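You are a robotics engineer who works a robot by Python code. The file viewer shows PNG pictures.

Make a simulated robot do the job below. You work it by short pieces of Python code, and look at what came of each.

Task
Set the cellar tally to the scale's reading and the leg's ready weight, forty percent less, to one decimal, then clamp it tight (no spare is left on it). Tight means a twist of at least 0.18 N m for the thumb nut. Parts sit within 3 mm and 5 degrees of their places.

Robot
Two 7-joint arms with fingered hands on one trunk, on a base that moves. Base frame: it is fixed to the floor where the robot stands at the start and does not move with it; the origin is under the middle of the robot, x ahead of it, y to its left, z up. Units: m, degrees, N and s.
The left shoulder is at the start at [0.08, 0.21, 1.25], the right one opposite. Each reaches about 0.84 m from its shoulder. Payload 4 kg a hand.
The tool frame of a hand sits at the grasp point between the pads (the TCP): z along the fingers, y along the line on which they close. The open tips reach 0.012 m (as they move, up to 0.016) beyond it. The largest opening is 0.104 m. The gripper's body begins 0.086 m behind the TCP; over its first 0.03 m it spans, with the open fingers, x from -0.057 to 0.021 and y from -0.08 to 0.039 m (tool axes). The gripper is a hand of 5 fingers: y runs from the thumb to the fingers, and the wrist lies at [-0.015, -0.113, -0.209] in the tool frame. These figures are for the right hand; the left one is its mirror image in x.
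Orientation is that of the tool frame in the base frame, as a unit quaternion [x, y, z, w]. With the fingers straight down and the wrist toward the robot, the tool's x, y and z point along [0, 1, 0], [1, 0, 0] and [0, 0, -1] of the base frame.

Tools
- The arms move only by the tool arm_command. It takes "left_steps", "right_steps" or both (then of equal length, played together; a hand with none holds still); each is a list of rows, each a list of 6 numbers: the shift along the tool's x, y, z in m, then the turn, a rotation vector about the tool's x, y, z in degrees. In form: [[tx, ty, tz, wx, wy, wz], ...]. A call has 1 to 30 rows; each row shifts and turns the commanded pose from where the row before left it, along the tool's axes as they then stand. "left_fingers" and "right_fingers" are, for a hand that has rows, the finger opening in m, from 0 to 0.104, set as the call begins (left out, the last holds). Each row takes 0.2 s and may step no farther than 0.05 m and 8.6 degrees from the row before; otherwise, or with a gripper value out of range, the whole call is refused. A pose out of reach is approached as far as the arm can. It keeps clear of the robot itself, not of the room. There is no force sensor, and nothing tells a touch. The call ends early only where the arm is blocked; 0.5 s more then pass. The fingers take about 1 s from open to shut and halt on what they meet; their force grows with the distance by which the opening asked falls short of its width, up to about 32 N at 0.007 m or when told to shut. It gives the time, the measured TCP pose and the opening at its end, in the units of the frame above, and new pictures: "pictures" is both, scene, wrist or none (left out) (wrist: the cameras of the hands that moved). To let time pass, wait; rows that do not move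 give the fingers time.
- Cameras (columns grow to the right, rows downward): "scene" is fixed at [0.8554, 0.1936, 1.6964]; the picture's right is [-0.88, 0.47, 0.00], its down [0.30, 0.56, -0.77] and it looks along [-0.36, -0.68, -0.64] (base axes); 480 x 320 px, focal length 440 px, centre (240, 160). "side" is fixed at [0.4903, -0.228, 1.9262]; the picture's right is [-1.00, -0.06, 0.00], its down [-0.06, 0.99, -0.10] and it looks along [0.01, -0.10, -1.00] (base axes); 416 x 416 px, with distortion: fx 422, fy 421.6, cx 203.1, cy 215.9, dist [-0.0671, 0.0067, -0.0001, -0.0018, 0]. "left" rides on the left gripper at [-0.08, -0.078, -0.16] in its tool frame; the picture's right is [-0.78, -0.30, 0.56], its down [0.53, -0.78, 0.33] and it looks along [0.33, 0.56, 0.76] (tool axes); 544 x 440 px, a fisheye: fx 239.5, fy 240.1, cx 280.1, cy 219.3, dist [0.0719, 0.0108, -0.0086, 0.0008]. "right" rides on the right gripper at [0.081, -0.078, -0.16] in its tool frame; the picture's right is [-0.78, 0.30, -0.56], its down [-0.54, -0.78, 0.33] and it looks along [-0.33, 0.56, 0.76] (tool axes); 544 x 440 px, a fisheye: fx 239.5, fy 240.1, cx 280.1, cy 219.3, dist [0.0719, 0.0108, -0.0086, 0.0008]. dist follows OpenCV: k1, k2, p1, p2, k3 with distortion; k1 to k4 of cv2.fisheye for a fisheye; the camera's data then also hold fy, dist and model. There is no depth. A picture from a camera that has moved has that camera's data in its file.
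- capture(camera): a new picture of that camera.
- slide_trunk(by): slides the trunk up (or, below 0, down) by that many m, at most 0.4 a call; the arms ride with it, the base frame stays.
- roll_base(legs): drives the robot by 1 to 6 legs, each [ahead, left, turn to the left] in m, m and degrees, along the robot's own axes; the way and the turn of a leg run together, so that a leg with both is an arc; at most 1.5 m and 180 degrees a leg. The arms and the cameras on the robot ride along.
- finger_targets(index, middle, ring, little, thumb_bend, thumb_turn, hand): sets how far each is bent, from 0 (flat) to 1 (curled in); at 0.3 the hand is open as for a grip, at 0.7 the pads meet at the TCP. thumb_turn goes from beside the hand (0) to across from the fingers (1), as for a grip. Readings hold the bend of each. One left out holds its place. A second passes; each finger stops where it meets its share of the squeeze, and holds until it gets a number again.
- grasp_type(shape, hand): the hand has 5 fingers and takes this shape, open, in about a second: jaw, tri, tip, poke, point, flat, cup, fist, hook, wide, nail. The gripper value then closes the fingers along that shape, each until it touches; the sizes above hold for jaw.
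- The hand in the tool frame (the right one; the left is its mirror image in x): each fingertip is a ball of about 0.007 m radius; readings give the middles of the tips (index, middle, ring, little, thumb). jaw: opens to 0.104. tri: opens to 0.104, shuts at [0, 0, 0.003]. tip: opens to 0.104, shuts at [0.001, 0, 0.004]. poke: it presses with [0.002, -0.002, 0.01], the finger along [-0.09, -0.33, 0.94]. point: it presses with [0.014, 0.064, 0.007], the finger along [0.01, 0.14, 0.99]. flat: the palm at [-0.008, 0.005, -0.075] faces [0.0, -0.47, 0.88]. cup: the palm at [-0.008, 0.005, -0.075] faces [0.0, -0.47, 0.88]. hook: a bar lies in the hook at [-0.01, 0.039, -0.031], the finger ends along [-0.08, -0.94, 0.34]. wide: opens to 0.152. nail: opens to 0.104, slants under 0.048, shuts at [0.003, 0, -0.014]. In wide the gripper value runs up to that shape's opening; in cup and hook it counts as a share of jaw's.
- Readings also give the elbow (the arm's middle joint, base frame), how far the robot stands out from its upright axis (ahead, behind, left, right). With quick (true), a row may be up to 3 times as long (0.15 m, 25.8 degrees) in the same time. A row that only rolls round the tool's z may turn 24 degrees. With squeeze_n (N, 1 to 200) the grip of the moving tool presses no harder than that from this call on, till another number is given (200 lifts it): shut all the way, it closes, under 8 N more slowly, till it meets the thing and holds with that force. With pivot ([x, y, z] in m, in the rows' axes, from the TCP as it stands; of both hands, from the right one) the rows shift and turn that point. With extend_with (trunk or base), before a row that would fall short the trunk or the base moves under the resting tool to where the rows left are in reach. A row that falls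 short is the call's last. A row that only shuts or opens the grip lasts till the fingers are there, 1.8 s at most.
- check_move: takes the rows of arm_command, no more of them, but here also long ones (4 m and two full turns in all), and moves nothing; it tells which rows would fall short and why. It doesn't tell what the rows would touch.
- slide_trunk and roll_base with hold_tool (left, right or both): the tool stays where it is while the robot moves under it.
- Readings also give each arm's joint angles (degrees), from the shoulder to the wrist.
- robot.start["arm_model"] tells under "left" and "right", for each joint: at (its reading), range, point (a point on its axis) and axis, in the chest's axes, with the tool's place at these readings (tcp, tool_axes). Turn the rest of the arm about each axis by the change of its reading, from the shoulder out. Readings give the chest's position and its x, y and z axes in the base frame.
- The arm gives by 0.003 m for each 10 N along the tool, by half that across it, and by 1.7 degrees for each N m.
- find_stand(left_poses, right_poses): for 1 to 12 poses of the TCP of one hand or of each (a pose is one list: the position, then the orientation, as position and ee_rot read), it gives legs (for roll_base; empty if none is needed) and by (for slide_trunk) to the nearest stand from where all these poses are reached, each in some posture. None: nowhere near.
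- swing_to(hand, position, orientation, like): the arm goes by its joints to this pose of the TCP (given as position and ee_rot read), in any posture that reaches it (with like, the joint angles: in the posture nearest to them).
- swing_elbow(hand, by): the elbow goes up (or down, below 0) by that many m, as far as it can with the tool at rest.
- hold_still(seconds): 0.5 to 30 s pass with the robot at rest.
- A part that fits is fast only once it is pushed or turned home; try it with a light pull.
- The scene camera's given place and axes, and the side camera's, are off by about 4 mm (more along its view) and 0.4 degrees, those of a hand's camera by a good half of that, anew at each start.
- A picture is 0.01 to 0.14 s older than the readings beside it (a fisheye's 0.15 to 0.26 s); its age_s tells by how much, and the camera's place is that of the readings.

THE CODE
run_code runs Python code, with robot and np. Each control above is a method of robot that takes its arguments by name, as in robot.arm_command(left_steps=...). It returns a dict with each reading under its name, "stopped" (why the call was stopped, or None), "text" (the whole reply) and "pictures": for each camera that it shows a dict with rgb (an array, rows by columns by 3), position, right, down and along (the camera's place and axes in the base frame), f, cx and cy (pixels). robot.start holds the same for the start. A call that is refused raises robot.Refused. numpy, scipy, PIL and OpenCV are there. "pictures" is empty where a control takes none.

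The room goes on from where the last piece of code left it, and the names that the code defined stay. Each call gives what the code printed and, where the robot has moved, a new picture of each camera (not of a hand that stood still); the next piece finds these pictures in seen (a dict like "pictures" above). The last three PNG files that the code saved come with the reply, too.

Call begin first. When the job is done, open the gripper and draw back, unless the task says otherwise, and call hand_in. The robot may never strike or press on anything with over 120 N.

Request:
begin()

```text
The code runs in /workdir/runs/start0.
time: 0.0
left_position: [0.5533, -0.046, 1.2319]
left_ee_rot: [0.707, 0.707, 0.0, -0.001]
left_finger_gap: 0.1036
left_shape: jaw
left_bend: [0.3, 0.3, 0.3, 0.3, 0.3, 0.97]
left_fingertips: [[-0.0063, 0.0587, 0.0034], [0.0111, 0.0597, 0.0038], [0.0281, 0.0601, -0.0009], [0.0437, 0.0577, -0.0193], [-0.0002, -0.0588, 0.0022]]
left_joint angles: [-41.2, 80.1, 12.0, 69.5, -35.1, -111.5, 11.5]
left_elbow: [0.297, 0.0153, 1.176]
right_position: [0.3543, -0.4844, 1.1621]
right_ee_rot: [0.707, 0.707, 0.0, -0.001]
right_finger_gap: 0.1037
right_shape: jaw
right_bend: [0.3, 0.3, 0.3, 0.3, 0.3, 0.97]
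right_fingertips: [[0.0064, 0.0576, 0.0028], [-0.0114, 0.0583, 0.0045], [-0.0279, 0.058, -0.0007], [-0.0432, 0.0564, -0.0194], [0.0006, -0.0589, 0.0021]]
right_joint angles: [82.3, 64.4, -25.9, 101.1, 67.7, -115.4, -9.6]
right_elbow: [0.1074, -0.4688, 1.103]
trunk travel left (down, up): [-0.625, 0.215]
robot x, y, heading: [0.0009, -0.0011, -0.0]
stands out: [0.63, 0.27, 0.299, 0.548]
chest position: [0.0022, -0.002, 1.25]
chest axes: [[1.0, 0.0, -0.0023], [0.0, 1.0, 0.002], [0.0023, -0.002, 1.0]]
at 0 s; pictures: scene, right, left, side
```

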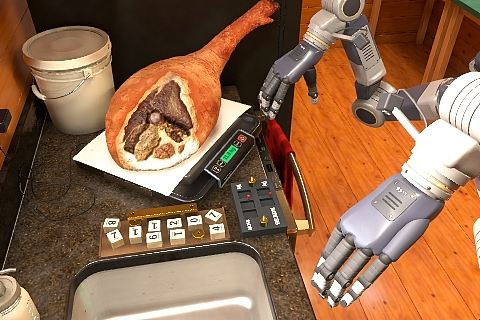

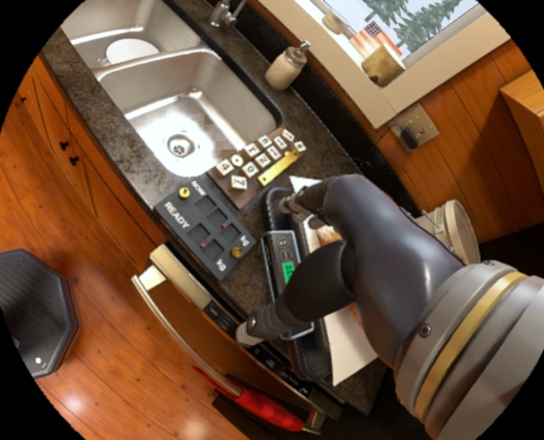

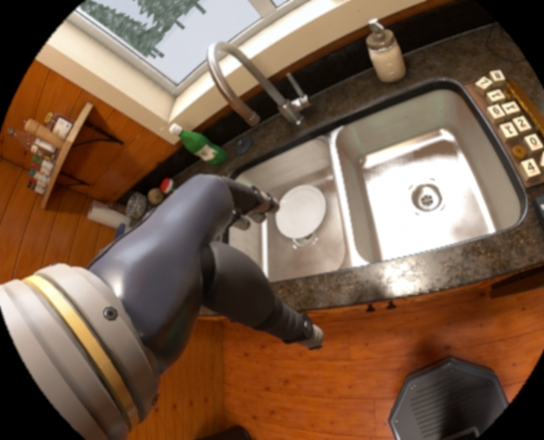

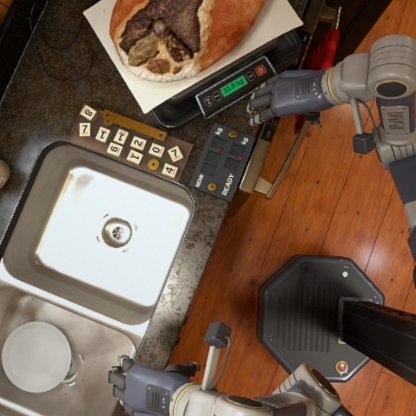

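```python
import cv2, os
from PIL import Image
print(robot.start.keys())
P=robot.start['pictures']
for k,v in P.items():
    print(k,{a:(b if a!='rgb' else b.shape) for a,b in v.items()})
def crop(p,box,s,name):
    im=Image.fromarray(p['rgb'] if isinstance(p,dict) else p).crop(box)
    im=im.resize((int(im.width*s),int(im.height*s)),Image.BICUBIC)
    im.save(name)
crop(P['scene'],(90,120,310,270),5,'a.png')
crop(P['side'],(60,50,290,220),5,'b.png')
crop(P['right'],(140,110,340,300),5,'c.png')
print(robot.start['arm_model'])
```

```text
dict_keys(['stopped', 'text', 'time', 'left_position', 'left_ee_rot', 'left_finger_gap', 'left_shape', 'left_bend', 'left_fingertips', 'left_joint angles', 'left_elbow', 'right_position', 'right_ee_rot', 'right_finger_gap', 'right_shape', 'right_bend', 'right_fingertips', 'right_joint angles', 'right_elbow', 'trunk travel left (down, up)', 'robot x, y, heading', 'stands out', 'chest position', 'chest axes', 'pictures', 'arm_model'])
scene {'position': array([0.8554, 0.1936, 1.6964]), 'right': array([-0.8823,  0.4707,  0.    ]), 'down': array([ 0.299 ,  0.5605, -0.7723]), 'along': array([-0.3636, -0.6814, -0.6353]), 'f': 439.6, 'cx': 240.0, 'cy': 160.0, 'age_s': 0.116, 'rgb': (320, 480, 3)}
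right {'position': array([ 0.2763, -0.4053,  1.3209]), 'right': array([ 0.2957, -0.7764,  0.5565]), 'down': array([-0.7771, -0.5344, -0.3326]), 'along': array([ 0.5556, -0.334 , -0.7614]), 'f': 239.5, 'cx': 280.1, 'cy': 219.3, 'fy': 240.1, 'dist': array([ 0.0719,  0.0108, -0.0086,  0.0008]), 'model': 'fisheye', 'age_s': 0.186, 'rgb': (440, 544, 3)}
left {'position': array([ 0.4745, -0.1263,  1.3912]), 'right': array([-0.2963, -0.7748, -0.5586]), 'down': array([-0.778 ,  0.535 , -0.3293]), 'along': array([ 0.554 ,  0.337 , -0.7612]), 'f': 239.5, 'cx': 280.1, 'cy': 219.3, 'fy': 240.1, 'dist': array([ 0.0719,  0.0108, -0.0086,  0.0008]), 'model': 'fisheye', 'age_s': 0.221, 'rgb': (440, 544, 3)}
side {'position': array([ 0.4903, -0.228 ,  1.9262]), 'right': array([-0.9982, -0.0599,  0.    ]), 'down': array([-0.0596,  0.9935, -0.0966]), 'along': array([ 0.0058, -0.0965, -0.9953]), 'f': 422.0, 'cx': 203.1, 'cy': 215.9, 'fy': 421.6, 'dist': array([-0.0671,  0.0067, -0.0001, -0.0018,  0.    ]), 'model': 'radial', 'age_s': 0.097, 'rgb': (416, 416, 3)}
{'left': {'at': [-41.18, 80.09, 11.97, 69.51, -35.07, -111.53, 11.51], 'range': [[-107.0, 107.0], [-66.0, 124.0], [-147.0, 147.0], [2.0, 147.0], [-164.0, 164.0], [-115.0, 115.0], [-172.0, 172.0]], 'point': [[0.077, 0.2126, 0.0699], [0.0772, 0.2125, -0.0001], [0.1439, 0.1541, -0.0154], [0.2945, 0.0169, -0.0702], [0.3308, 0.0118, 0.0207], [0.4337, -0.0256, 0.1929], [0.476, -0.0257, 0.1371]], 'axis': [[-0.0023, 0.002, 1.0], [-0.6585, -0.7526, 0.0], [-0.7418, 0.649, 0.1692], [-0.6177, -0.7594, 0.2044], [-0.5043, 0.1831, -0.8439], [-0.1589, -0.9803, -0.1177], [-0.6045, 0.0023, 0.7966]], 'slides': [False, False, False, False, False, False, False], 'tcp': [0.5479, -0.0412, -0.0159], 'tool_axes': [[-0.0001, 1.0, -0.003], [1.0, 0.0001, 0.0034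], [0.0034, -0.003, -1.0]]}, 'right': {'at': [82.27, 64.36, -25.86, 101.05, 67.67, -115.39, -9.6], 'range': [[-107.0, 107.0], [-66.0, 124.0], [-147.0, 147.0], [2.0, 147.0], [-164.0, 164.0], [-115.0, 115.0], [-172.0, 172.0]], 'point': [[0.077, -0.2074, 0.0707], [0.0772, -0.2075, 0.0007], [0.0882, -0.288, -0.0381], [0.1042, -0.4692, -0.1448], [0.1432, -0.4647, -0.0549], [0.2351, -0.4949, 0.1247], [0.2774, -0.495, 0.0689]], 'axis': [[0.0023, -0.002, -1.0], [-0.9909, -0.1345, -0.002], [0.1222, -0.8942, -0.4307], [-0.8672, -0.3073, 0.3919], [0.4504, -0.1481, 0.8805], [-0.1328, -0.9863, -0.098], [0.6045, -0.0023, -0.7966]], 'slides': [False, False, False, False, False, False, False], 'tcp': [0.3493, -0.4805, -0.0842], 'tool_axes': [[-0.0001, 1.0, -0.0029], [1.0, 0.0001, 0.0034], [0.0034, -0.0029, -1.0]]}}
at 0 s; pictures: a.png, b.png, c.png
```

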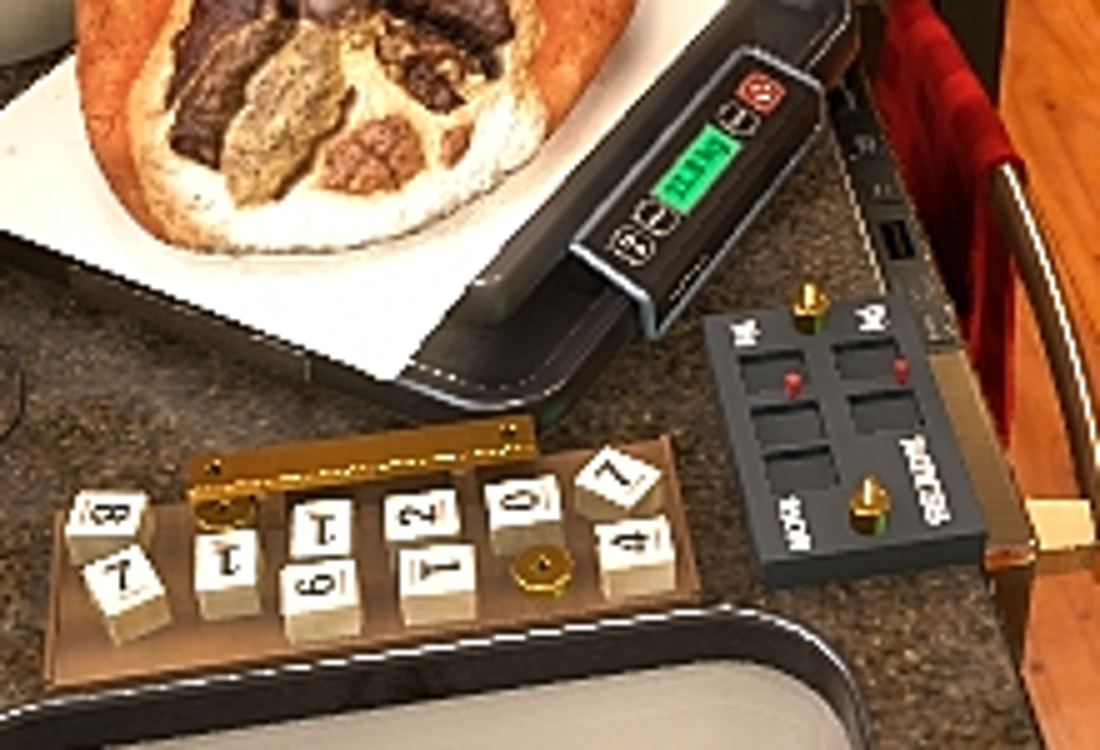

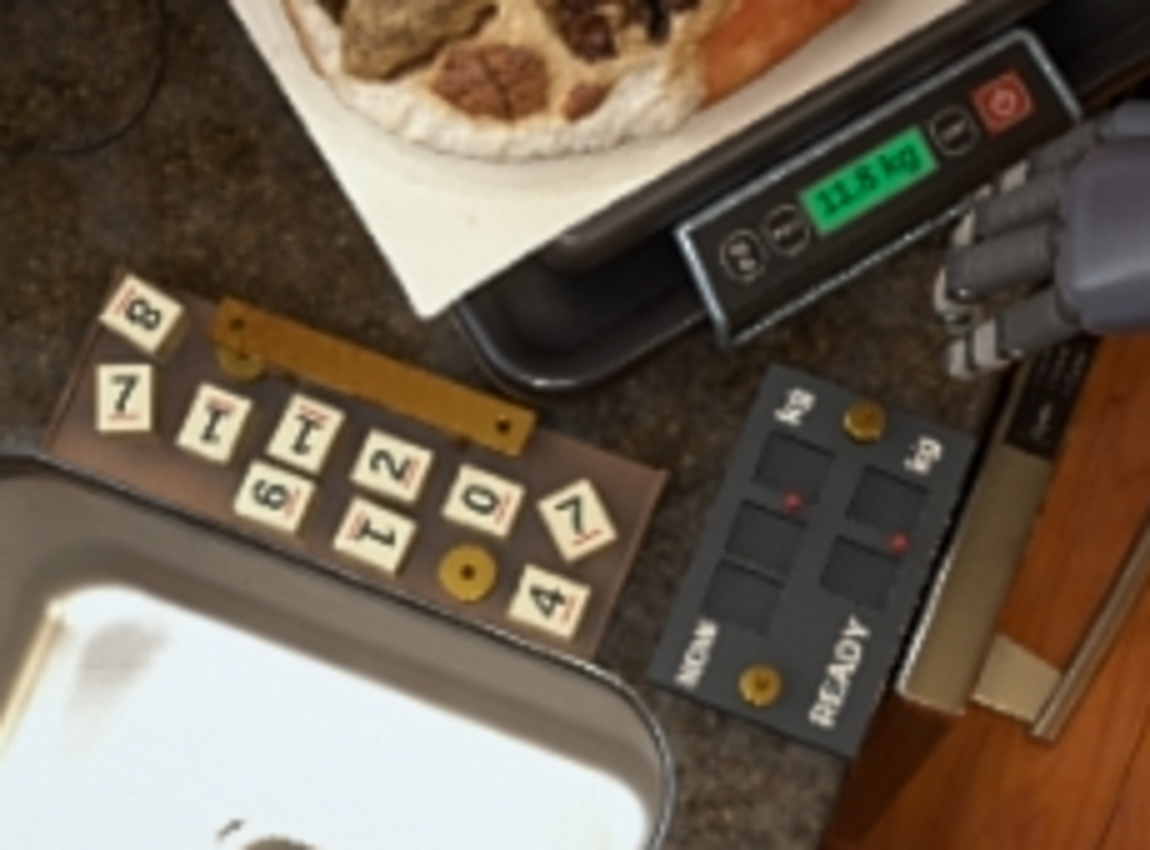

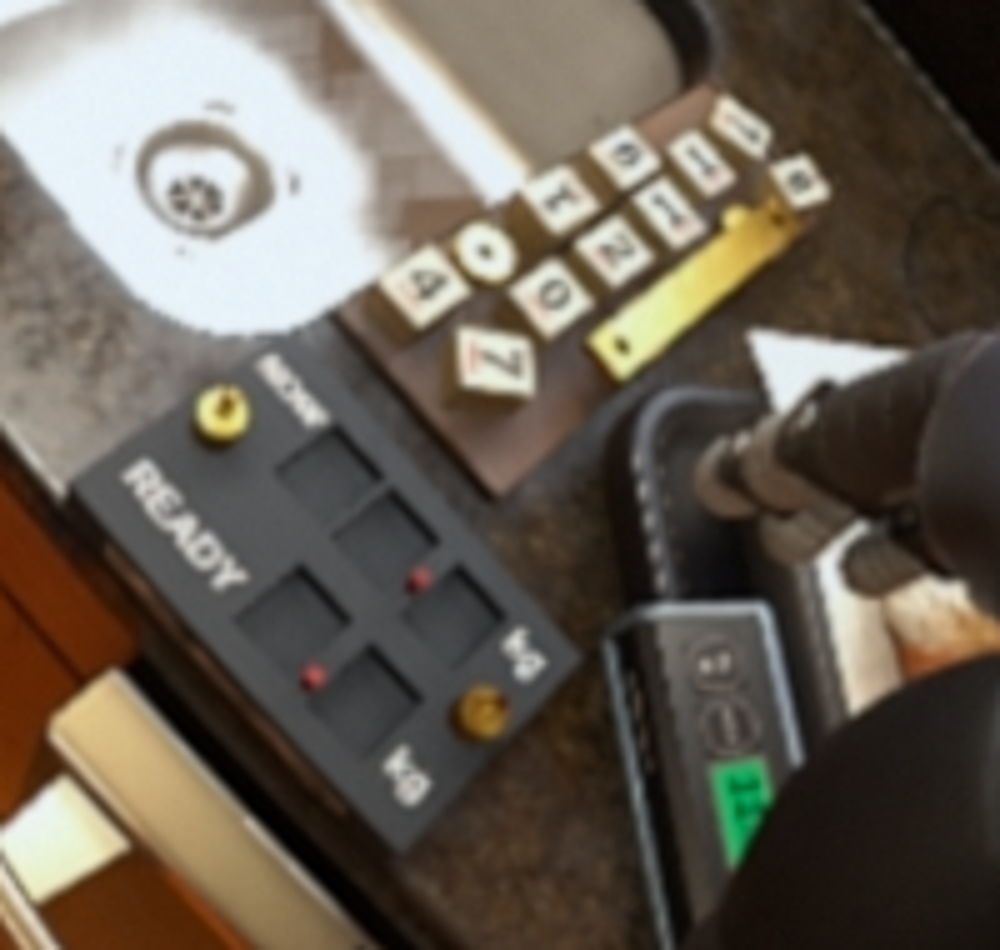

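```python
from scipy.spatial.transform import Rotation as Rot
from scipy.optimize import least_squares
np.set_printoptions(precision=4,suppress=True,linewidth=160)
def camR(p):
    M=np.array([p['right'],p['down'],p['along']],float)
    U,_,Vt=np.linalg.svd(M); return U@Vt
def Kof(p): return np.array([[p['f'],0,p['cx']],[0,p.get('fy',p['f']),p['cy']],[0,0,1.]])
def proj(p,X):
    X=np.atleast_2d(np.array(X,float)); c=(X-p['position'])@camR(p).T
    m=p.get('model')
    if m=='fisheye':
        r=np.hypot(c[:,0],c[:,1]); th=np.arctan2(r,c[:,2]); k=p['dist']
        td=th*(1+k[0]*th**2+k[1]*th**4+k[2]*th**6+k[3]*th**8)
        s=td/np.maximum(r,1e-12)
        return np.c_[p['f']*c[:,0]*s+p['cx'],p['fy']*c[:,1]*s+p['cy']]
    x=c[:,0]/c[:,2]; y=c[:,1]/c[:,2]
    if m=='radial':
        k1,k2,p1,p2,k3=p['dist']; r2=x*x+y*y; d=1+k1*r2+k2*r2*r2+k3*r2**3
        x,y=x*d+2*p1*x*y+p2*(r2+2*x*x), y*d+p1*(r2+2*y*y)+2*p2*x*y
    return np.c_[p['f']*x+p['cx'],p.get('fy',p['f'])*y+p['cy']]
def ray(p,uv):
    u,v=uv; m=p.get('model')
    x=(u-p['cx'])/p['f']; y=(v-p['cy'])/p.get('fy',p['f'])
    if m=='fisheye':
        td=np.hypot(x,y); k=p['dist']; th=td
        for _ in range(30): th=td/(1+k[0]*th**2+k[1]*th**4+k[2]*th**6+k[3]*th**8)
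        d=np.array([x/td*np.sin(th),y/td*np.sin(th),np.cos(th)])
    elif m=='radial':
        q=cv2.undistortPoints(np.array([[[u,v]]],float),Kof(p),np.array(p['dist']))[0,0]; d=np.array([q[0],q[1],1])
    else: d=np.array([x,y,1])
    d=camR(p).T@d; return d/np.linalg.norm(d)
def onz(p,uv,z):
    d=ray(p,uv); o=p['position']; return o+d*(z-o[2])/d[2]
def tri(obs):
    A=np.zeros((3,3)); b=np.zeros(3)
    for p,uv in obs:
        d=ray(p,uv); M=np.eye(3)-np.outer(d,d); A+=M; b+=M@p['position']
    X=np.linalg.solve(A,b)
    return X,[np.round(proj(p,X)[0]-uv,1) for p,uv in obs]
def uc(pt,box,s): return np.array([box[0]+(pt[0]+.5)/s-.5,box[1]+(pt[1]+.5)/s-.5])
A=lambda q:(P['scene'],uc(q,(90,120),5)); B=lambda q:(P['side'],uc(q,(60,50),5)); C=lambda q:(P['right'],uc(q,(140,110),5))
for n,o in dict(
 nut1=[A((542,566)),B((467,572)),C((485,251))],
 barh1=[A((508,432)),B((503,426)),C((622,346))],
 barh2=[A((213,467)),B((237,325)),C((778,217))],
 t4=[A((633,540)),B((548,600)),C((425,285))],
 t7=[A((617,475)),B((577,520)),C((495,362))],
 t8=[A((108,512)),B((140,313)),C((800,182))],
 red1=[A((793,382)),B((792,502)),C((419,578))],
 red2=[A((901,369)),B((898,543)),C((314,677))],
 c1=[A((704,317)),B((772,363)),C((580,657))],
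 c2=[A((762,562)),B((648,678)),C((275,335))],
 c3=[A((985,535)),B((853,755)),C((72,485))],
 tray=[A((668,436)),B((668,470)),C((497,497))],
 ).items(): print(n,*tri(o))
```

```text
nut1 [ 0.6241 -0.4374  0.9342] [array([1. , 0.2]), array([-0.5,  1.7]), array([2.5, 0.9])]
barh1 [ 0.6102 -0.5056  0.952 ] [array([1. , 0.5]), array([-0.6,  1.5]), array([2.5, 0.9])]
barh2 [ 0.7406 -0.5471  0.9537] [array([1. , 0.6]), array([-0.7,  1.6]), array([2.2, 0.8])]
t4 [ 0.5836 -0.4244  0.9429] [array([1.3, 0.3]), array([-0.5,  1.7]), array([2.9, 0.9])]
t7 [ 0.5727 -0.4644  0.9422] [array([1.3, 0.5]), array([-0.5,  1.5]), array([2.9, 0.8])]
t8 [ 0.7907 -0.5546  0.9419] [array([0.7, 0.5]), array([-0.4,  1.6]), array([1.9, 0.7])]
red1 [ 0.4713 -0.4781  0.9455] [array([1.1, 0.3]), array([-0.6,  1.7]), array([3.2, 1. ])]
red2 [ 0.4196 -0.4617  0.945 ] [array([1.1, 0.2]), array([-0.5,  1.6]), array([3.3, 0.9])]
c1 [ 0.4844 -0.549   0.9358] [array([0.9, 0.6]), array([-0.5,  1.6]), array([3. , 0.9])]
c2 [ 0.5332 -0.3904  0.9336] [array([2.1, 0.8]), array([-0. ,  2.2]), array([5. , 0.6])]
c3 [ 0.4353 -0.3601  0.9342] [array([ 1.1, -0.4]), array([-0.6,  1.8]), array([2.9, 1.1])]
tray [ 0.5321 -0.4953  0.9222] [array([0.9, 0.1]), array([-0.7,  2.1]), array([2.9, 1.2])]
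at 0 s; pictures: none, as the robot has not moved
```

```python
from scipy.spatial.transform import Slerp
R0=np.array([[0,1,0],[1,0,0],[0,0,-1.]])  # columns = tool axes in base
def Rz(a): return Rot.from_euler('z',a,degrees=True).as_matrix()
def Rdown(yaw): return Rz(yaw)@R0
last={'r':robot.start}
def meas(h,r=None):
    r=r or last['r']; return np.array(r[h+'_position'],float),Rot.from_quat(r[h+'_ee_rot']).as_matrix()
cmd={h:meas(h) for h in('left','right')}
def yawof(R):
    M=R@R0.T; return np.degrees(np.arctan2(M[1,0]-M[0,1],M[0,0]+M[1,1]))
def tiltof(R): return np.degrees(np.arccos(np.clip(-R[2,2],-1,1)))
def mkrows(p0,Ra,p1,Rb,step=0.03,rstep=6,n=None):
    rv=Rot.from_matrix(Ra.T@Rb).as_rotvec(); ang=np.degrees(np.linalg.norm(rv))
    if n is None: n=max(1,int(np.ceil(np.linalg.norm(p1-p0)/step-1e-9)),int(np.ceil(ang/rstep-1e-9)))
    rows=[]; R=Ra.copy()
    for i in range(n):
        rows.append([float(x) for x in np.r_[R.T@((p1-p0)/n),np.degrees(rv/n)]])
        R=R@Rot.from_rotvec(rv/n).as_matrix()
    return rows
def state(h,r=None):
    r=r or last['r']; p,R=meas(h,r)
    e=np.degrees(Rot.from_matrix(R@cmd[h][1].T).as_rotvec())
    print(f"{h} t={r['time']} p={p} yaw={yawof(R):.1f} tilt={tiltof(R):.1f} gap={r[h+'_finger_gap']} err_mm={np.round((p-cmd[h][0])*1e3,1)} err_deg={np.round(e,2)} q={r[h+'_joint angles']} stop={r['stopped']}")
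def goto(h,p=None,R=None,fingers=None,step=0.03,rstep=6,n=None,pics='none',hold=0,quiet=False,**kw):
    p0,Ra=cmd[h]; p=p0 if p is None else np.array(p,float); R=Ra if R is None else (Rdown(R) if np.isscalar(R) else R)
    rows=mkrows(p0,Ra,p,R,step,rstep,n)+[[0.]*6]*hold
    while rows:
        a={h+'_steps':rows[:30]}; rows=rows[30:]
        if fingers is not None: a[h+'_fingers']=float(fingers)
        if pics!='none' and not rows: a['pictures']=pics
        r=robot.arm_command(**a,**kw); last['r']=r
        if r['stopped']:
            print('STOPPED',r['stopped']); print(r['text']); cmd[h]=meas(h); raise RuntimeError('stopped')
    cmd[h]=(p,R)
    if not quiet: state(h)
    return r
def chk(h,p,R):
    p0,Ra=cmd[h]; R=Rdown(R) if np.isscalar(R) else R
    r=robot.check_move(**{h+'_steps':mkrows(p0,Ra,np.array(p,float),R,0.05,8)}); return r['text']
print(chk('right',[0.5,-0.45,1.03],-17))
print(chk('right',[0.79,-0.55,0.94],-17))
def pose(p,yaw): return [float(x) for x in list(p)+list(Rot.from_matrix(Rdown(yaw) if np.isscalar(yaw) else yaw).as_quat())]
print(robot.find_stand(right_poses=[pose([0.79,-0.55,0.94],-17),pose([0.45,-0.5,0.94],-17),pose([0.45,-0.5,0.94],70),pose([0.45,-0.5,0.94],-100)])['text'])
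```

```text
every row is in reach
right fingertips at the last pose, as now bent (base frame): [[0.556, -0.461, 1.028], [0.552, -0.477, 1.027], [0.547, -0.494, 1.031], [0.541, -0.507, 1.05], [0.443, -0.432, 1.029]]
right hand would fall short: row 9, 10 (row 9: joint 4 at its end (1 is at the shoulder); short by 0.049 m and 2.0 degrees; no clear posture reaches the last pose from here; it does with the base 0.2 m ahead and 0.0 to the left; with extend_with the robot looks for a place from which the rows are in reach)
right fingertips at the last pose, as now bent (base frame): [[0.847, -0.561, 0.939], [0.843, -0.578, 0.938], [0.838, -0.594, 0.942], [0.831, -0.608, 0.961], [0.733, -0.533, 0.939]]
legs: [[0.225, -0.075, 0.0]]
by: 0.0
at 0 s; pictures: scene, side
```

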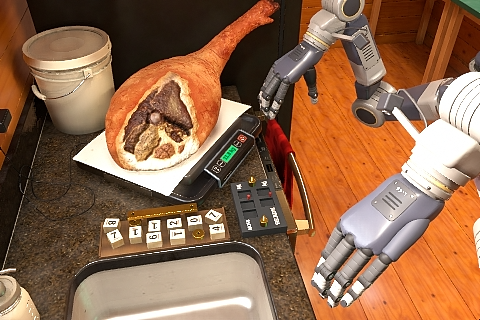

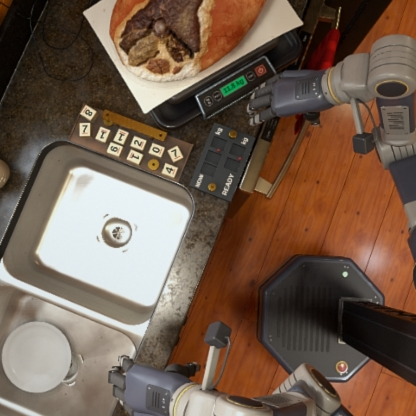

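```python
for sh in ['tri','nail','tip']:
    r=robot.grasp_type(shape=sh,hand='right'); last['r']=r
    print(sh,r['right_fingertips'],r['right_bend'],r['right_finger_gap'])
r=goto('right',[0.345,-0.56,1.06],-25,fingers=0.04,hold=2)
print(r['right_fingertips'],r['right_bend'])
V={}
def cap(name,cam='right'):
    r=robot.capture(camera=cam); p=r['pictures'][cam]; V[name]=p
    return p
p=cap('v1'); crop(p,(0,0,544,440),2,'a.png')
print({a:b for a,b in p.items() if a!='rgb'})
```

```text
tri [[0.0083, 0.0574, 0.0031], [-0.0084, 0.0587, 0.0039], [-0.025, -0.0082, -0.0503], [-0.0358, -0.0095, -0.0542], [0.0006, -0.0589, 0.0021]] [0.31, 0.3, 0.92, 0.92, 0.3, 0.97] 0.1022
nail [[0.0002, 0.0545, 0.0045], [-0.0092, -0.0028, -0.0433], [-0.0249, -0.0079, -0.055], [-0.036, -0.0093, -0.0613], [0.0006, -0.0589, 0.0021]] [0.32, 0.9, 0.95, 0.96, 0.3, 0.97] 0.1
tip [[0.0015, 0.0597, 0.0027], [-0.0087, -0.0039, -0.0471], [-0.0247, -0.0071, -0.0554], [-0.0362, -0.0081, -0.0627], [-0.0005, -0.0601, 0.002]] [0.3, 0.93, 0.95, 0.96, 0.3, 0.97] 0.1037
right t=5.2 p=[ 0.3435 -0.5582  1.0607] yaw=-25.0 tilt=0.1 gap=0.0388 err_mm=[-1.5  1.8  0.7] err_deg=[ 0.1   0.06 -0.  ] q=[90.7, 48.9, -35.3, 101.6, 45.5, -100.6, -6.2] stop=None
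[[-0.0005, 0.0265, 0.004], [-0.0087, -0.0039, -0.0471], [-0.0247, -0.0071, -0.0554], [-0.0362, -0.0081, -0.0627], [-0.0004, -0.0272, 0.0032]] [0.54, 0.93, 0.95, 0.96, 0.55, 1.0]
{'position': array([ 0.3062, -0.4553,  1.2208]), 'right': array([-0.059 , -0.8297,  0.555 ]), 'down': array([-0.9309, -0.155 , -0.3307]), 'along': array([ 0.3605, -0.5362, -0.7632]), 'f': 239.5, 'cx': 280.1, 'cy': 219.3, 'fy': 240.1, 'dist': array([ 0.0719,  0.0108, -0.0086,  0.0008]), 'model': 'fisheye', 'age_s': 0.186}
at 5 s; pictures: scene, right, side, a.png
```

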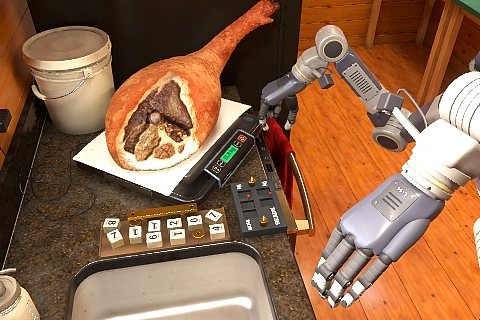

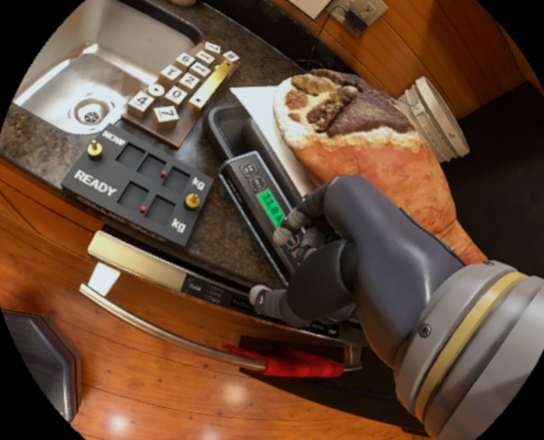

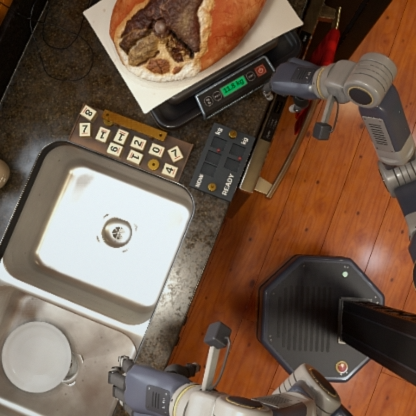

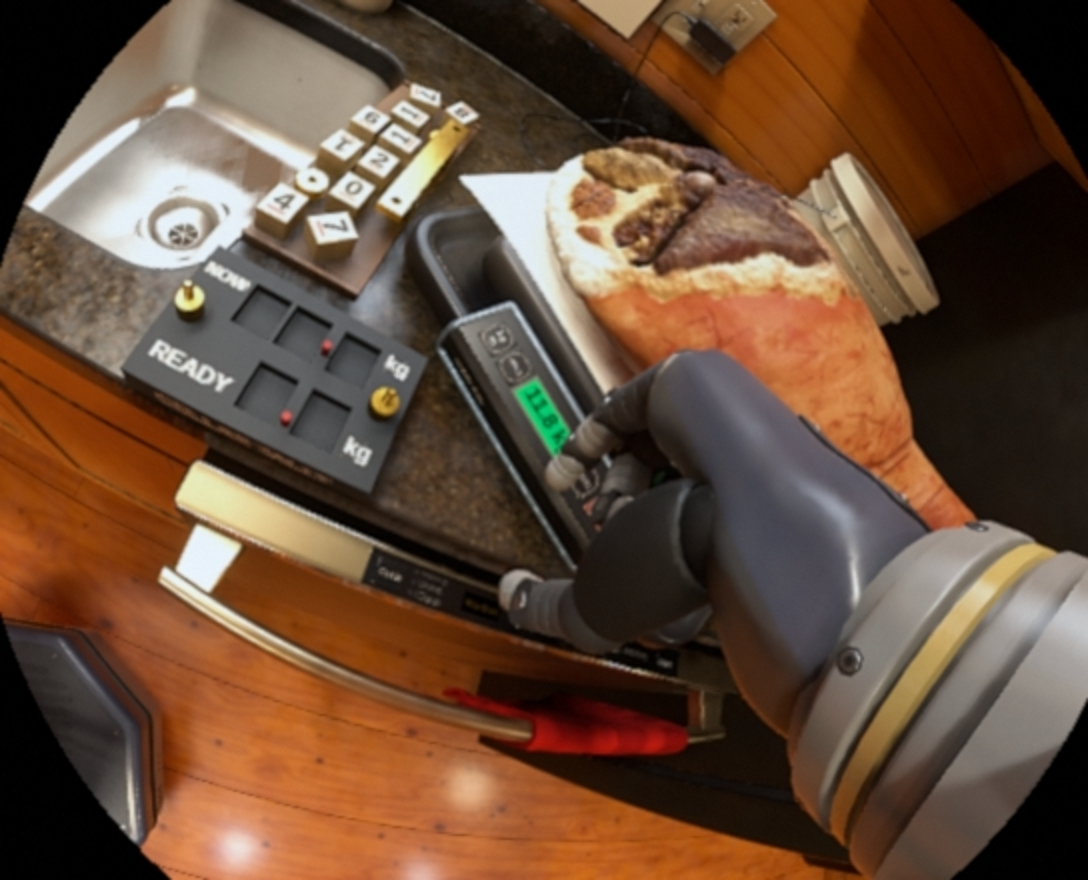

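```python
r=goto('right',[0.365,-0.625,1.03],-35,fingers=0.03,hold=2)
p=cap('v2')
def ortho(p,center,z,size=(0.2,0.14),res=0.0002,yaw=-17.1,interp=cv2.INTER_CUBIC):
    # picture's up = direction yaw, right = yaw-90
    W,H=int(size[0]/res),int(size[1]/res)
    up=np.array([np.cos(np.radians(yaw)),np.sin(np.radians(yaw)),0]); rt=np.array([up[1],-up[0],0])
    j,i=np.meshgrid(np.arange(W),np.arange(H))
    X=np.array([center[0],center[1],z])+((j-W/2)*res)[...,None]*rt-((i-H/2)*res)[...,None]*up
    uv=proj(p,X.reshape(-1,3)).reshape(H,W,2).astype(np.float32)
    return cv2.remap(p['rgb'],uv[...,0],uv[...,1],interp)
D,e=tri([A((697,167)),B((868,180)),(V['v1'],np.array([546,418])/2)]); print(D,e)
ims=[ortho(q,D,D[2],(0.1,0.05),0.0001,yaw=-57) for q in (V['v2'],P['side'])]
Image.fromarray(np.vstack(ims)).save('a.png')
```

```text
right t=6.5 p=[ 0.3642 -0.6255  1.032 ] yaw=-35.2 tilt=0.2 gap=0.0283 err_mm=[-0.8 -0.5  2. ] err_deg=[ 0.15 -0.05 -0.23] q=[87.1, 50.4, -35.1, 88.4, 37.3, -90.7, -4.1] stop=None
[ 0.4447 -0.6353  0.9581] [array([0.6, 0.6]), array([-1. ,  1.5]), array([3.9, 0.5])]
at 6 s; pictures: scene, right, side, a.png
```

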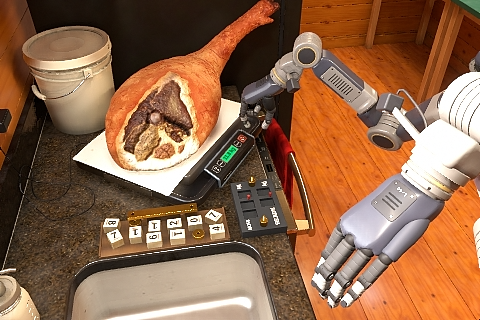

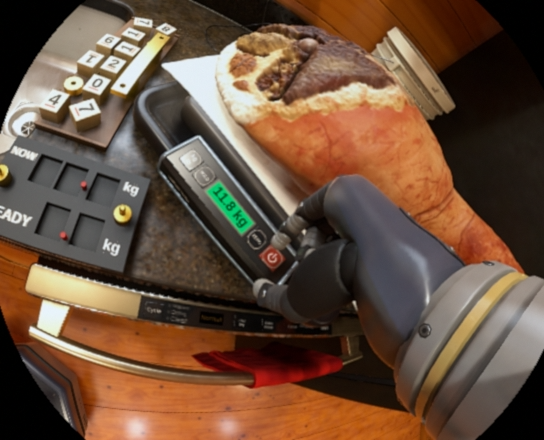

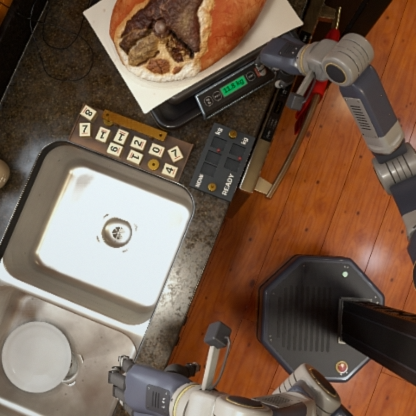

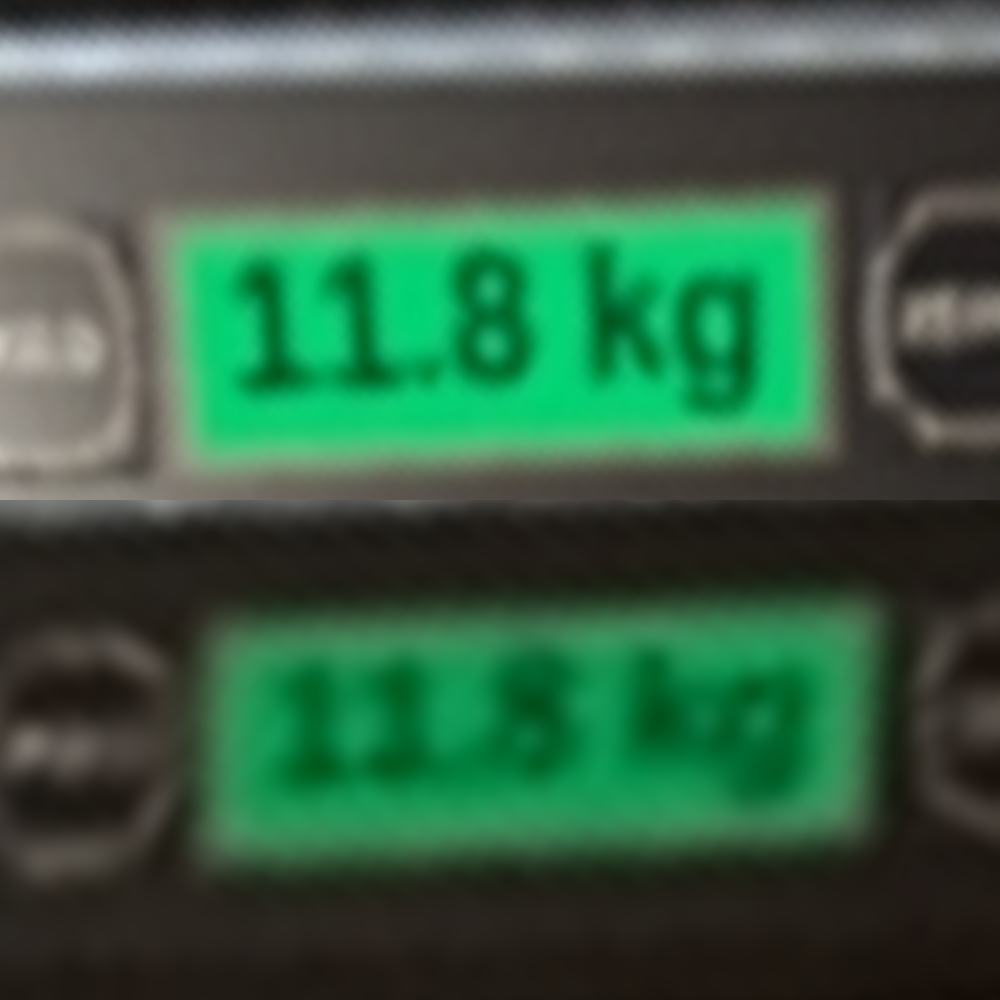

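```python
r=goto('right',[0.36,-0.56,1.07],-20,hold=1)
AM=robot.start['arm_model']
def rod(a,t):
    K=np.array([[0,-a[2],a[1]],[a[2],0,-a[0]],[-a[1],a[0],0]]); return np.eye(3)+np.sin(t)*K+(1-np.cos(t))*K@K
MOD={}
for h in AM:
    m=AM[h]; ax=np.array(m['axis']); ax/=np.linalg.norm(ax,axis=1)[:,None]
    U,_,Vt=np.linalg.svd(np.array(m['tool_axes']).T)
    MOD[h]=dict(at=np.array(m['at']),rng=np.array(m['range']),pt=np.array(m['point']),ax=ax,tcp=np.array(m['tcp']),R=U@Vt)
def fk(h,q,full=False):
    m=MOD[h]; R=np.eye(3); t=np.zeros(3); pts=[];axs=[]
    for i in range(7):
        pts.append(R@m['pt'][i]+t); axs.append(R@m['ax'][i])
        Ri=rod(m['ax'][i],np.radians(q[i]-m['at'][i])); ti=m['pt'][i]-Ri@m['pt'][i]
        t=R@ti+t; R=R@Ri
    p=R@m['tcp']+t; Rt=R@m['R']
    return (p,Rt,np.array(pts),np.array(axs)) if full else (p,Rt)
def chest(r=None):
    r=r or last['r']; U,_,Vt=np.linalg.svd(np.array(r['chest axes']).T); return np.array(r['chest position']),U@Vt
c,Rc=chest(); p,R=fk('right',r['right_joint angles']); print(Rc@p+c, meas('right')[0], yawof(Rc@R))
def ik(h,p,R,q0,margin=3,it=80):
    m=MOD[h]; lo=m['rng'][:,0]+margin; hi=m['rng'][:,1]-margin; q=np.clip(np.array(q0,float),lo,hi)
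    for _ in range(it):
        pp,RR,pts,axs=fk(h,q,True)
        e=np.r_[p-pp,0.3*Rot.from_matrix(R@RR.T).as_rotvec()]
        if np.linalg.norm(e)<3e-4: return q,True
        J=np.vstack([np.cross(axs,pp-pts).T,0.3*axs.T]); free=np.ones(7,bool)
        for k in range(3):
            Jf=J*free; dq=np.degrees(Jf.T@np.linalg.solve(Jf@Jf.T+1e-4*np.eye(6),e))
            bad=((q<=lo+1e-6)&(dq<0))|((q>=hi-1e-6)&(dq>0))
            if not bad.any(): break
            free&=~bad
        mx=np.abs(dq).max()
        if mx>15: dq*=15/mx
        q=np.clip(q+dq,lo,hi)
    return q,False
def yawrange(h,P_,base,zc,q0,y0=None):
    Rb=Rz(base[2]); c=np.array([base[0],base[1],zc]); pl=Rb.T@(np.array(P_)-c)
    best=None
    for ys in ([y0] if y0 is not None else [0,30,-30,60]):
        q,ok=ik(h,pl,Rdown(ys),q0)
        if ok: best=(ys,q);break
    if best is None: return None
    out=[]
    for s in(-5,5):
        y,q=best
        while abs(y)<220:
            q2,ok=ik(h,pl,Rdown(y+s),q,it=25)
            if not ok: break
            y+=s;q=q2
        out.append(y+base[2])
    return out
q0=r['right_joint angles']
for base in [(0,0,0),(0.1,-0.1,-17),(0.08,-0.25,-17),(0.12,-0.15,0),(0.15,0,-30),(0.1,-0.3,0)]:
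    for zc in (1.25,1.35,1.15):
        print(base,zc,[yawrange('right',X,base,zc,q0) for X in ([0.79,-0.555,0.94],[0.71,-0.5,0.94],[0.47,-0.48,0.94],[0.485,-0.39,0.96])])
```

```text
right t=7.7 p=[ 0.3597 -0.5594  1.0707] yaw=-20.2 tilt=0.3 gap=0.0289 err_mm=[-0.3  0.6  0.7] err_deg=[-0.25 -0.04 -0.2 ] q=[88.2, 51.7, -34.2, 98.4, 48.3, -100.4, -9.2] stop=None
[ 0.3559 -0.5569  1.0726] [ 0.3597 -0.5594  1.0707] -20.262009089659177
(0, 0, 0) 1.25 [None, [-50, -15], [-195, 120], [-205, 160]]
(0, 0, 0) 1.35 [None, None, [-175, 90], [-195, 150]]
(0, 0, 0) 1.15 [None, [-55, -5], [-175, 110], [-170, 140]]
(0.1, -0.1, -17) 1.25 [None, [-87, 43], [-222, 183], [-212, 198]]
(0.1, -0.1, -17) 1.35 [None, [-77, 28], [-217, 173], [-207, 193]]
(0.1, -0.1, -17) 1.15 [None, [-92, 43], [-157, 178], [-142, 193]]
(0.08, -0.25, -17) 1.25 [[-22, -7], [-77, 58], [-202, 203], [-182, 203]]
(0.08, -0.25, -17) 1.35 [None, [-62, 43], [-102, 18], [-107, 38]]
(0.08, -0.25, -17) 1.15 [[-37, 8], [-82, 63], [-132, 203], [-127, 203]]
(0.12, -0.15, 0) 1.25 [[-90, 40], [-135, 90], [-60, 205], [-90, 220]]
(0.12, -0.15, 0) 1.35 [[-75, 25], [-120, 75], [-95, 205], [-105, 220]]
(0.12, -0.15, 0) 1.15 [[-95, 45], [-135, 95], [-125, 205], [-105, 220]]
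(0.15, 0, -30) 1.25 [None, [-80, 15], [-220, 150], [-220, 175]]
(0.15, 0, -30) 1.35 [None, [-60, -5], [-210, 140], [-210, 170]]
(0.15, 0, -30) 1.15 [None, [-85, 20], [-180, 145], [-165, 170]]
(0.1, -0.3, 0) 1.25 [[-80, 60], [-95, 105], [-105, 220], [-195, 220]]
(0.1, -0.3, 0) 1.35 [[-70, 45], [-105, 90], [-110, 220], [-110, 220]]
(0.1, -0.3, 0) 1.15 [[-85, 60], [-120, 110], [-90, 220], [-90, 220]]
at 8 s; pictures: scene, right, side
```

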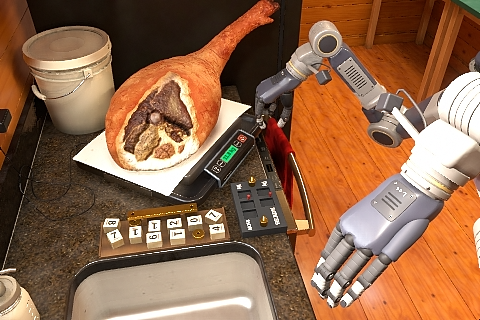

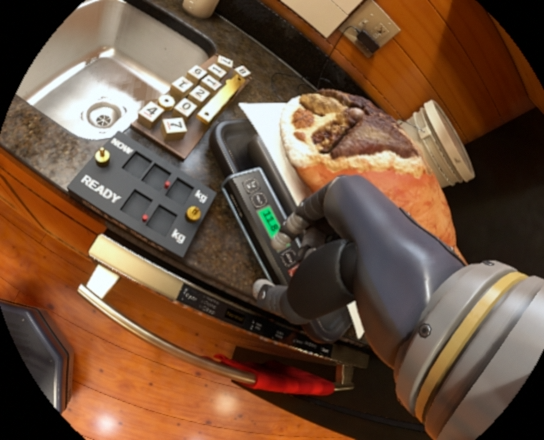

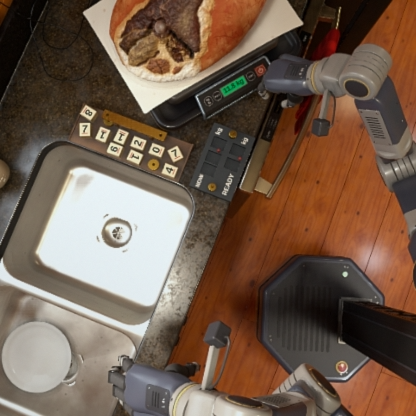

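```python
print(chk('left',[0.42,0.25,1.12],0)); print(chk('right',[0.40,-0.25,1.10],-17))
r=goto('left',[0.42,0.25,1.12],0,step=0.04)
r=goto('right',[0.40,-0.25,1.10],-17,step=0.04)
print(r['stands out'],r['right_elbow'],r['left_elbow'])
```

```text
every row is in reach
left fingertips at the last pose, as now bent (base frame): [[0.477, 0.245, 1.117], [0.478, 0.262, 1.116], [0.479, 0.279, 1.12], [0.476, 0.294, 1.139], [0.36, 0.251, 1.117]]
every row is in reach
right fingertips at the last pose, as now bent (base frame): [[0.42, -0.256, 1.097], [0.392, -0.257, 1.148], [0.385, -0.271, 1.156], [0.381, -0.281, 1.163], [0.377, -0.243, 1.098]]
left t=9.9 p=[0.4197 0.2508 1.1187] yaw=0.0 tilt=0.0 gap=0.1035 err_mm=[-0.3  0.8 -1.3] err_deg=[0. 0. 0.] q=[-45.5, 89.0, 67.3, 124.4, -65.2, -99.9, -71.1] stop=None
right t=12.1 p=[ 0.3963 -0.2479  1.1016] yaw=-17.0 tilt=0.3 gap=0.0289 err_mm=[-3.7  2.1  1.6] err_deg=[-0.12 -0.23  0.01] q=[67.8, 84.8, -69.6, 131.3, 62.4, -99.6, 71.7] stop=None
[0.495, 0.27, 0.313, 0.565] [0.1766, -0.4939, 1.2183] [0.2776, -0.0213, 1.2355]
at 12 s; pictures: scene, right, left, side
```

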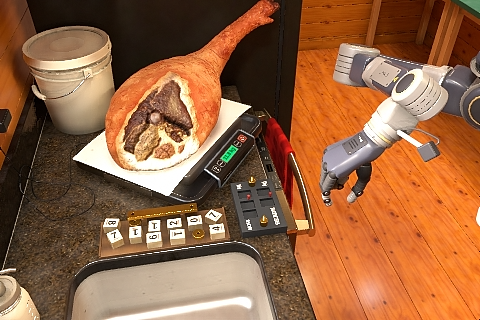

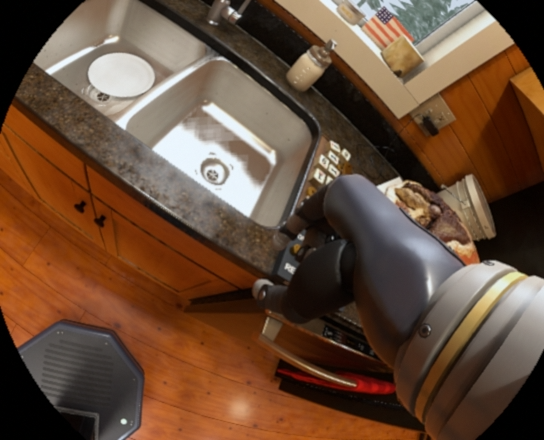

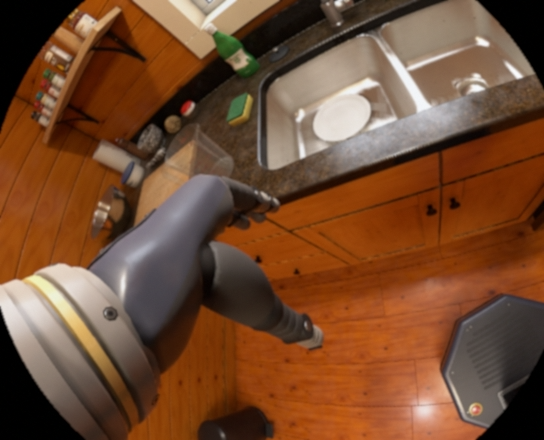

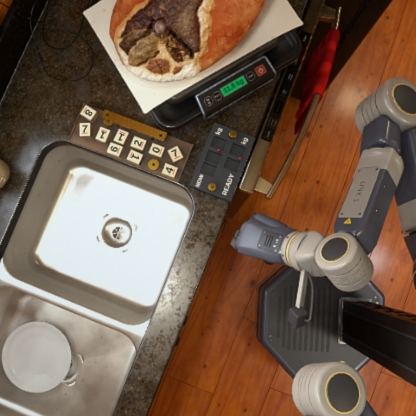

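```python
nrm=np.array([0.956,-0.294,0])
X,e=tri([(seen['scene'],np.array([313,231])),(seen['side'],np.array([269,196]))]); print(X,e,X@nrm)
r=robot.roll_base(legs=[[0.12,-0.19,0]]); last['r']=r
print(r['text'])
cmd={h:meas(h) for h in('left','right')}
```

```text
[ 0.3246 -0.3976  0.8212] [array([-0.5, -0.1]), array([0.3, 0.3])] 0.4272433426343282
time: 14.3
left_position: [0.539, 0.0582, 1.1184]
left_ee_rot: [0.707, 0.707, 0.0, -0.002]
left_finger_gap: 0.1035
left_shape: jaw
left_bend: [0.3, 0.3, 0.3, 0.3, 0.3, 0.97]
left_fingertips: [[-0.0063, 0.0587, 0.0034], [0.0111, 0.0597, 0.0038], [0.0281, 0.0601, -0.0009], [0.0437, 0.0577, -0.0193], [-0.0002, -0.0588, 0.0022]]
left_joint angles: [-45.8, 88.2, 68.1, 124.7, -64.4, -99.4, -71.2]
left_elbow: [0.3957, -0.2095, 1.2366]
right_position: [0.5175, -0.44, 1.1003]
right_ee_rot: [0.804, 0.595, 0.001, 0.0]
right_finger_gap: 0.0289
right_shape: tip
right_bend: [0.58, 0.93, 0.95, 0.96, 0.58, 1.0]
right_fingertips: [[0.0, 0.022, 0.004], [-0.0087, -0.0039, -0.0471], [-0.0247, -0.0071, -0.0554], [-0.0362, -0.0081, -0.0627], [0.0006, -0.0225, 0.0029]]
right_joint angles: [67.8, 84.7, -69.5, 131.3, 62.4, -99.7, 71.6]
right_elbow: [0.2959, -0.6823, 1.2192]
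trunk travel left (down, up): [-0.627, 0.213]
robot x, y, heading: [0.1181, -0.1891, 0.1]
stands out: [0.496, 0.27, 0.312, 0.566]
chest position: [0.1221, -0.1921, 1.2523]
chest axes: [[1.0, 0.0001, -0.0027], [-0.0001, 1.0, 0.0022], [0.0027, -0.0022, 1.0]]
at 14 s; pictures: scene, right, left, side
```

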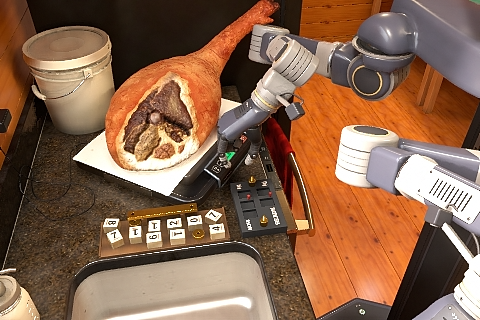

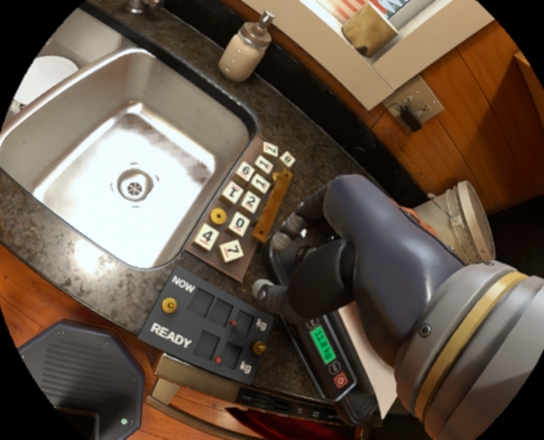

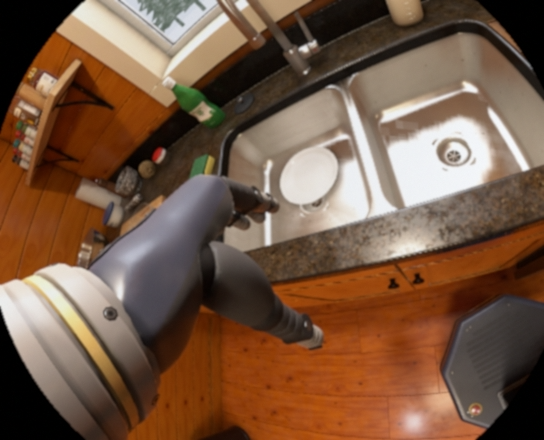

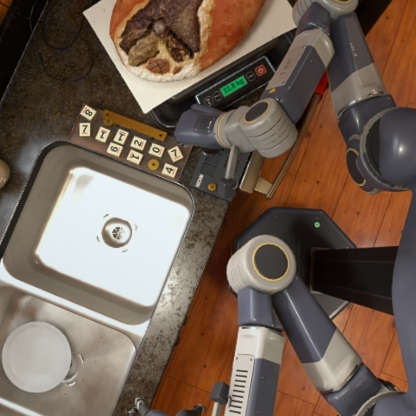

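```python
try:
    r=robot.swing_to(hand='left',position=[0.50,0.14,1.12],orientation=[float(x) for x in Rot.from_matrix(Rdown(0)).as_quat()],like=[75,70,-50,120,60,-100,30]); last['r']=r
    cmd['left']=(np.array([0.5,0.14,1.12]),Rdown(0)); state('left'); print(r['left_elbow'])
except robot.Refused as e: print(e)
```

```text
left t=20.1 p=[0.4995 0.1412 1.1207] yaw=0.0 tilt=0.2 gap=0.1035 err_mm=[-0.5  1.2  0.7] err_deg=[ 0.16 -0.16  0.  ] q=[86.0, 69.9, -54.6, 124.9, 72.6, -97.1, 25.0] stop=None
[0.2023, 0.2984, 1.1362]
at 20 s; pictures: scene, left, side
```

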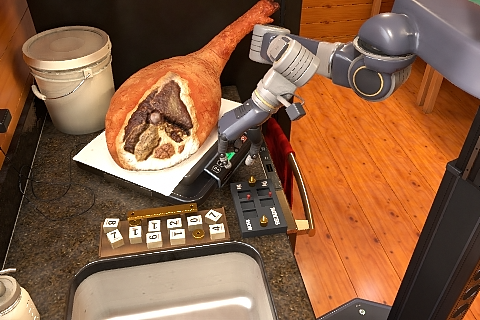

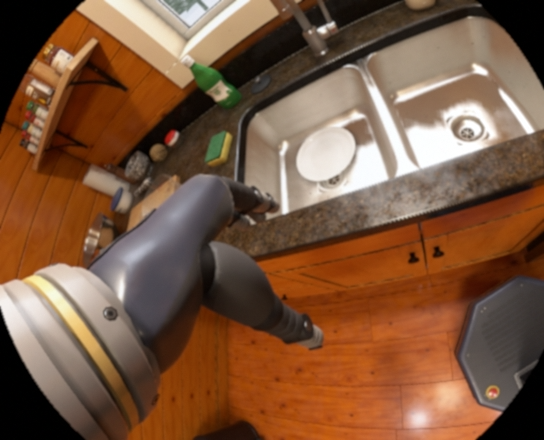

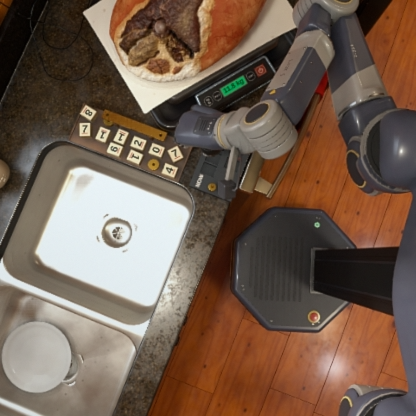

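```python
print('bone',tri([(P['scene'],np.array([155,118])),(P['side'],np.array([160,27])),(V['v1'],np.array([350,91.5]))]))
print('paper corner',tri([A((400,377)),B((420,316)),(V['v1'],np.array([461,177])/2)]))
print('fat edge',tri([A((330,250)),B((490,160))]))
r=goto('right',[0.47,-0.50,1.0],-17,fingers=0.045,hold=3); cap('v3'); print(r['right_elbow'])
r=goto('right',[0.47,-0.50,1.0],-60,hold=3); cap('v4'); print(r['right_elbow'])
r=goto('right',[0.50,-0.50,1.0],-100,hold=3); cap('v5'); print(r['right_elbow'])
for n,k in zip('abc',['v3','v4','v5']): crop(V[k],(60,60,420,400),3,n+'.png')
```

```text
bone (array([ 0.6131, -0.7042,  1.0862]), [array([ 0.6, -0.2]), array([-1.4,  0.8]), array([1.1, 1. ])])
paper corner (array([ 0.6487, -0.552 ,  0.9674]), [array([-0.4, -0. ]), array([0.4, 1.6]), array([1.8, 0.1])])
fat edge (array([ 0.6351, -0.6431,  0.9676]), [array([5.6, 1.5]), array([-5. , -3.8])])
right t=22.6 p=[ 0.4687 -0.4988  1.    ] yaw=-17.0 tilt=0.3 gap=0.0444 err_mm=[-1.3  1.2  0. ] err_deg=[-0.12 -0.23  0.01] q=[99.2, 70.7, -96.7, 137.9, 41.7, -78.3, 55.8] stop=None
[0.1343, -0.6766, 1.153]
right t=24.9 p=[ 0.4699 -0.4996  0.9991] yaw=-60.0 tilt=0.2 gap=0.0444 err_mm=[-0.1  0.4 -0.9] err_deg=[ 0.06 -0.22  0.02] q=[71.0, 72.7, -94.8, 133.0, 39.4, -115.1, 111.3] stop=None
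[0.2757, -0.6769, 1.1618]
right t=27.0 p=[ 0.4984 -0.499   0.9997] yaw=-100.0 tilt=0.2 gap=0.0444 err_mm=[-1.6  1.  -0.3] err_deg=[-0.23  0.02  0.02] q=[52.0, 89.3, -100.2, 110.9, 71.9, -115.5, 157.3] stop=None
[0.3701, -0.6471, 1.2559]
at 27 s; pictures: scene, right, side, a.png, b.png, c.png
```

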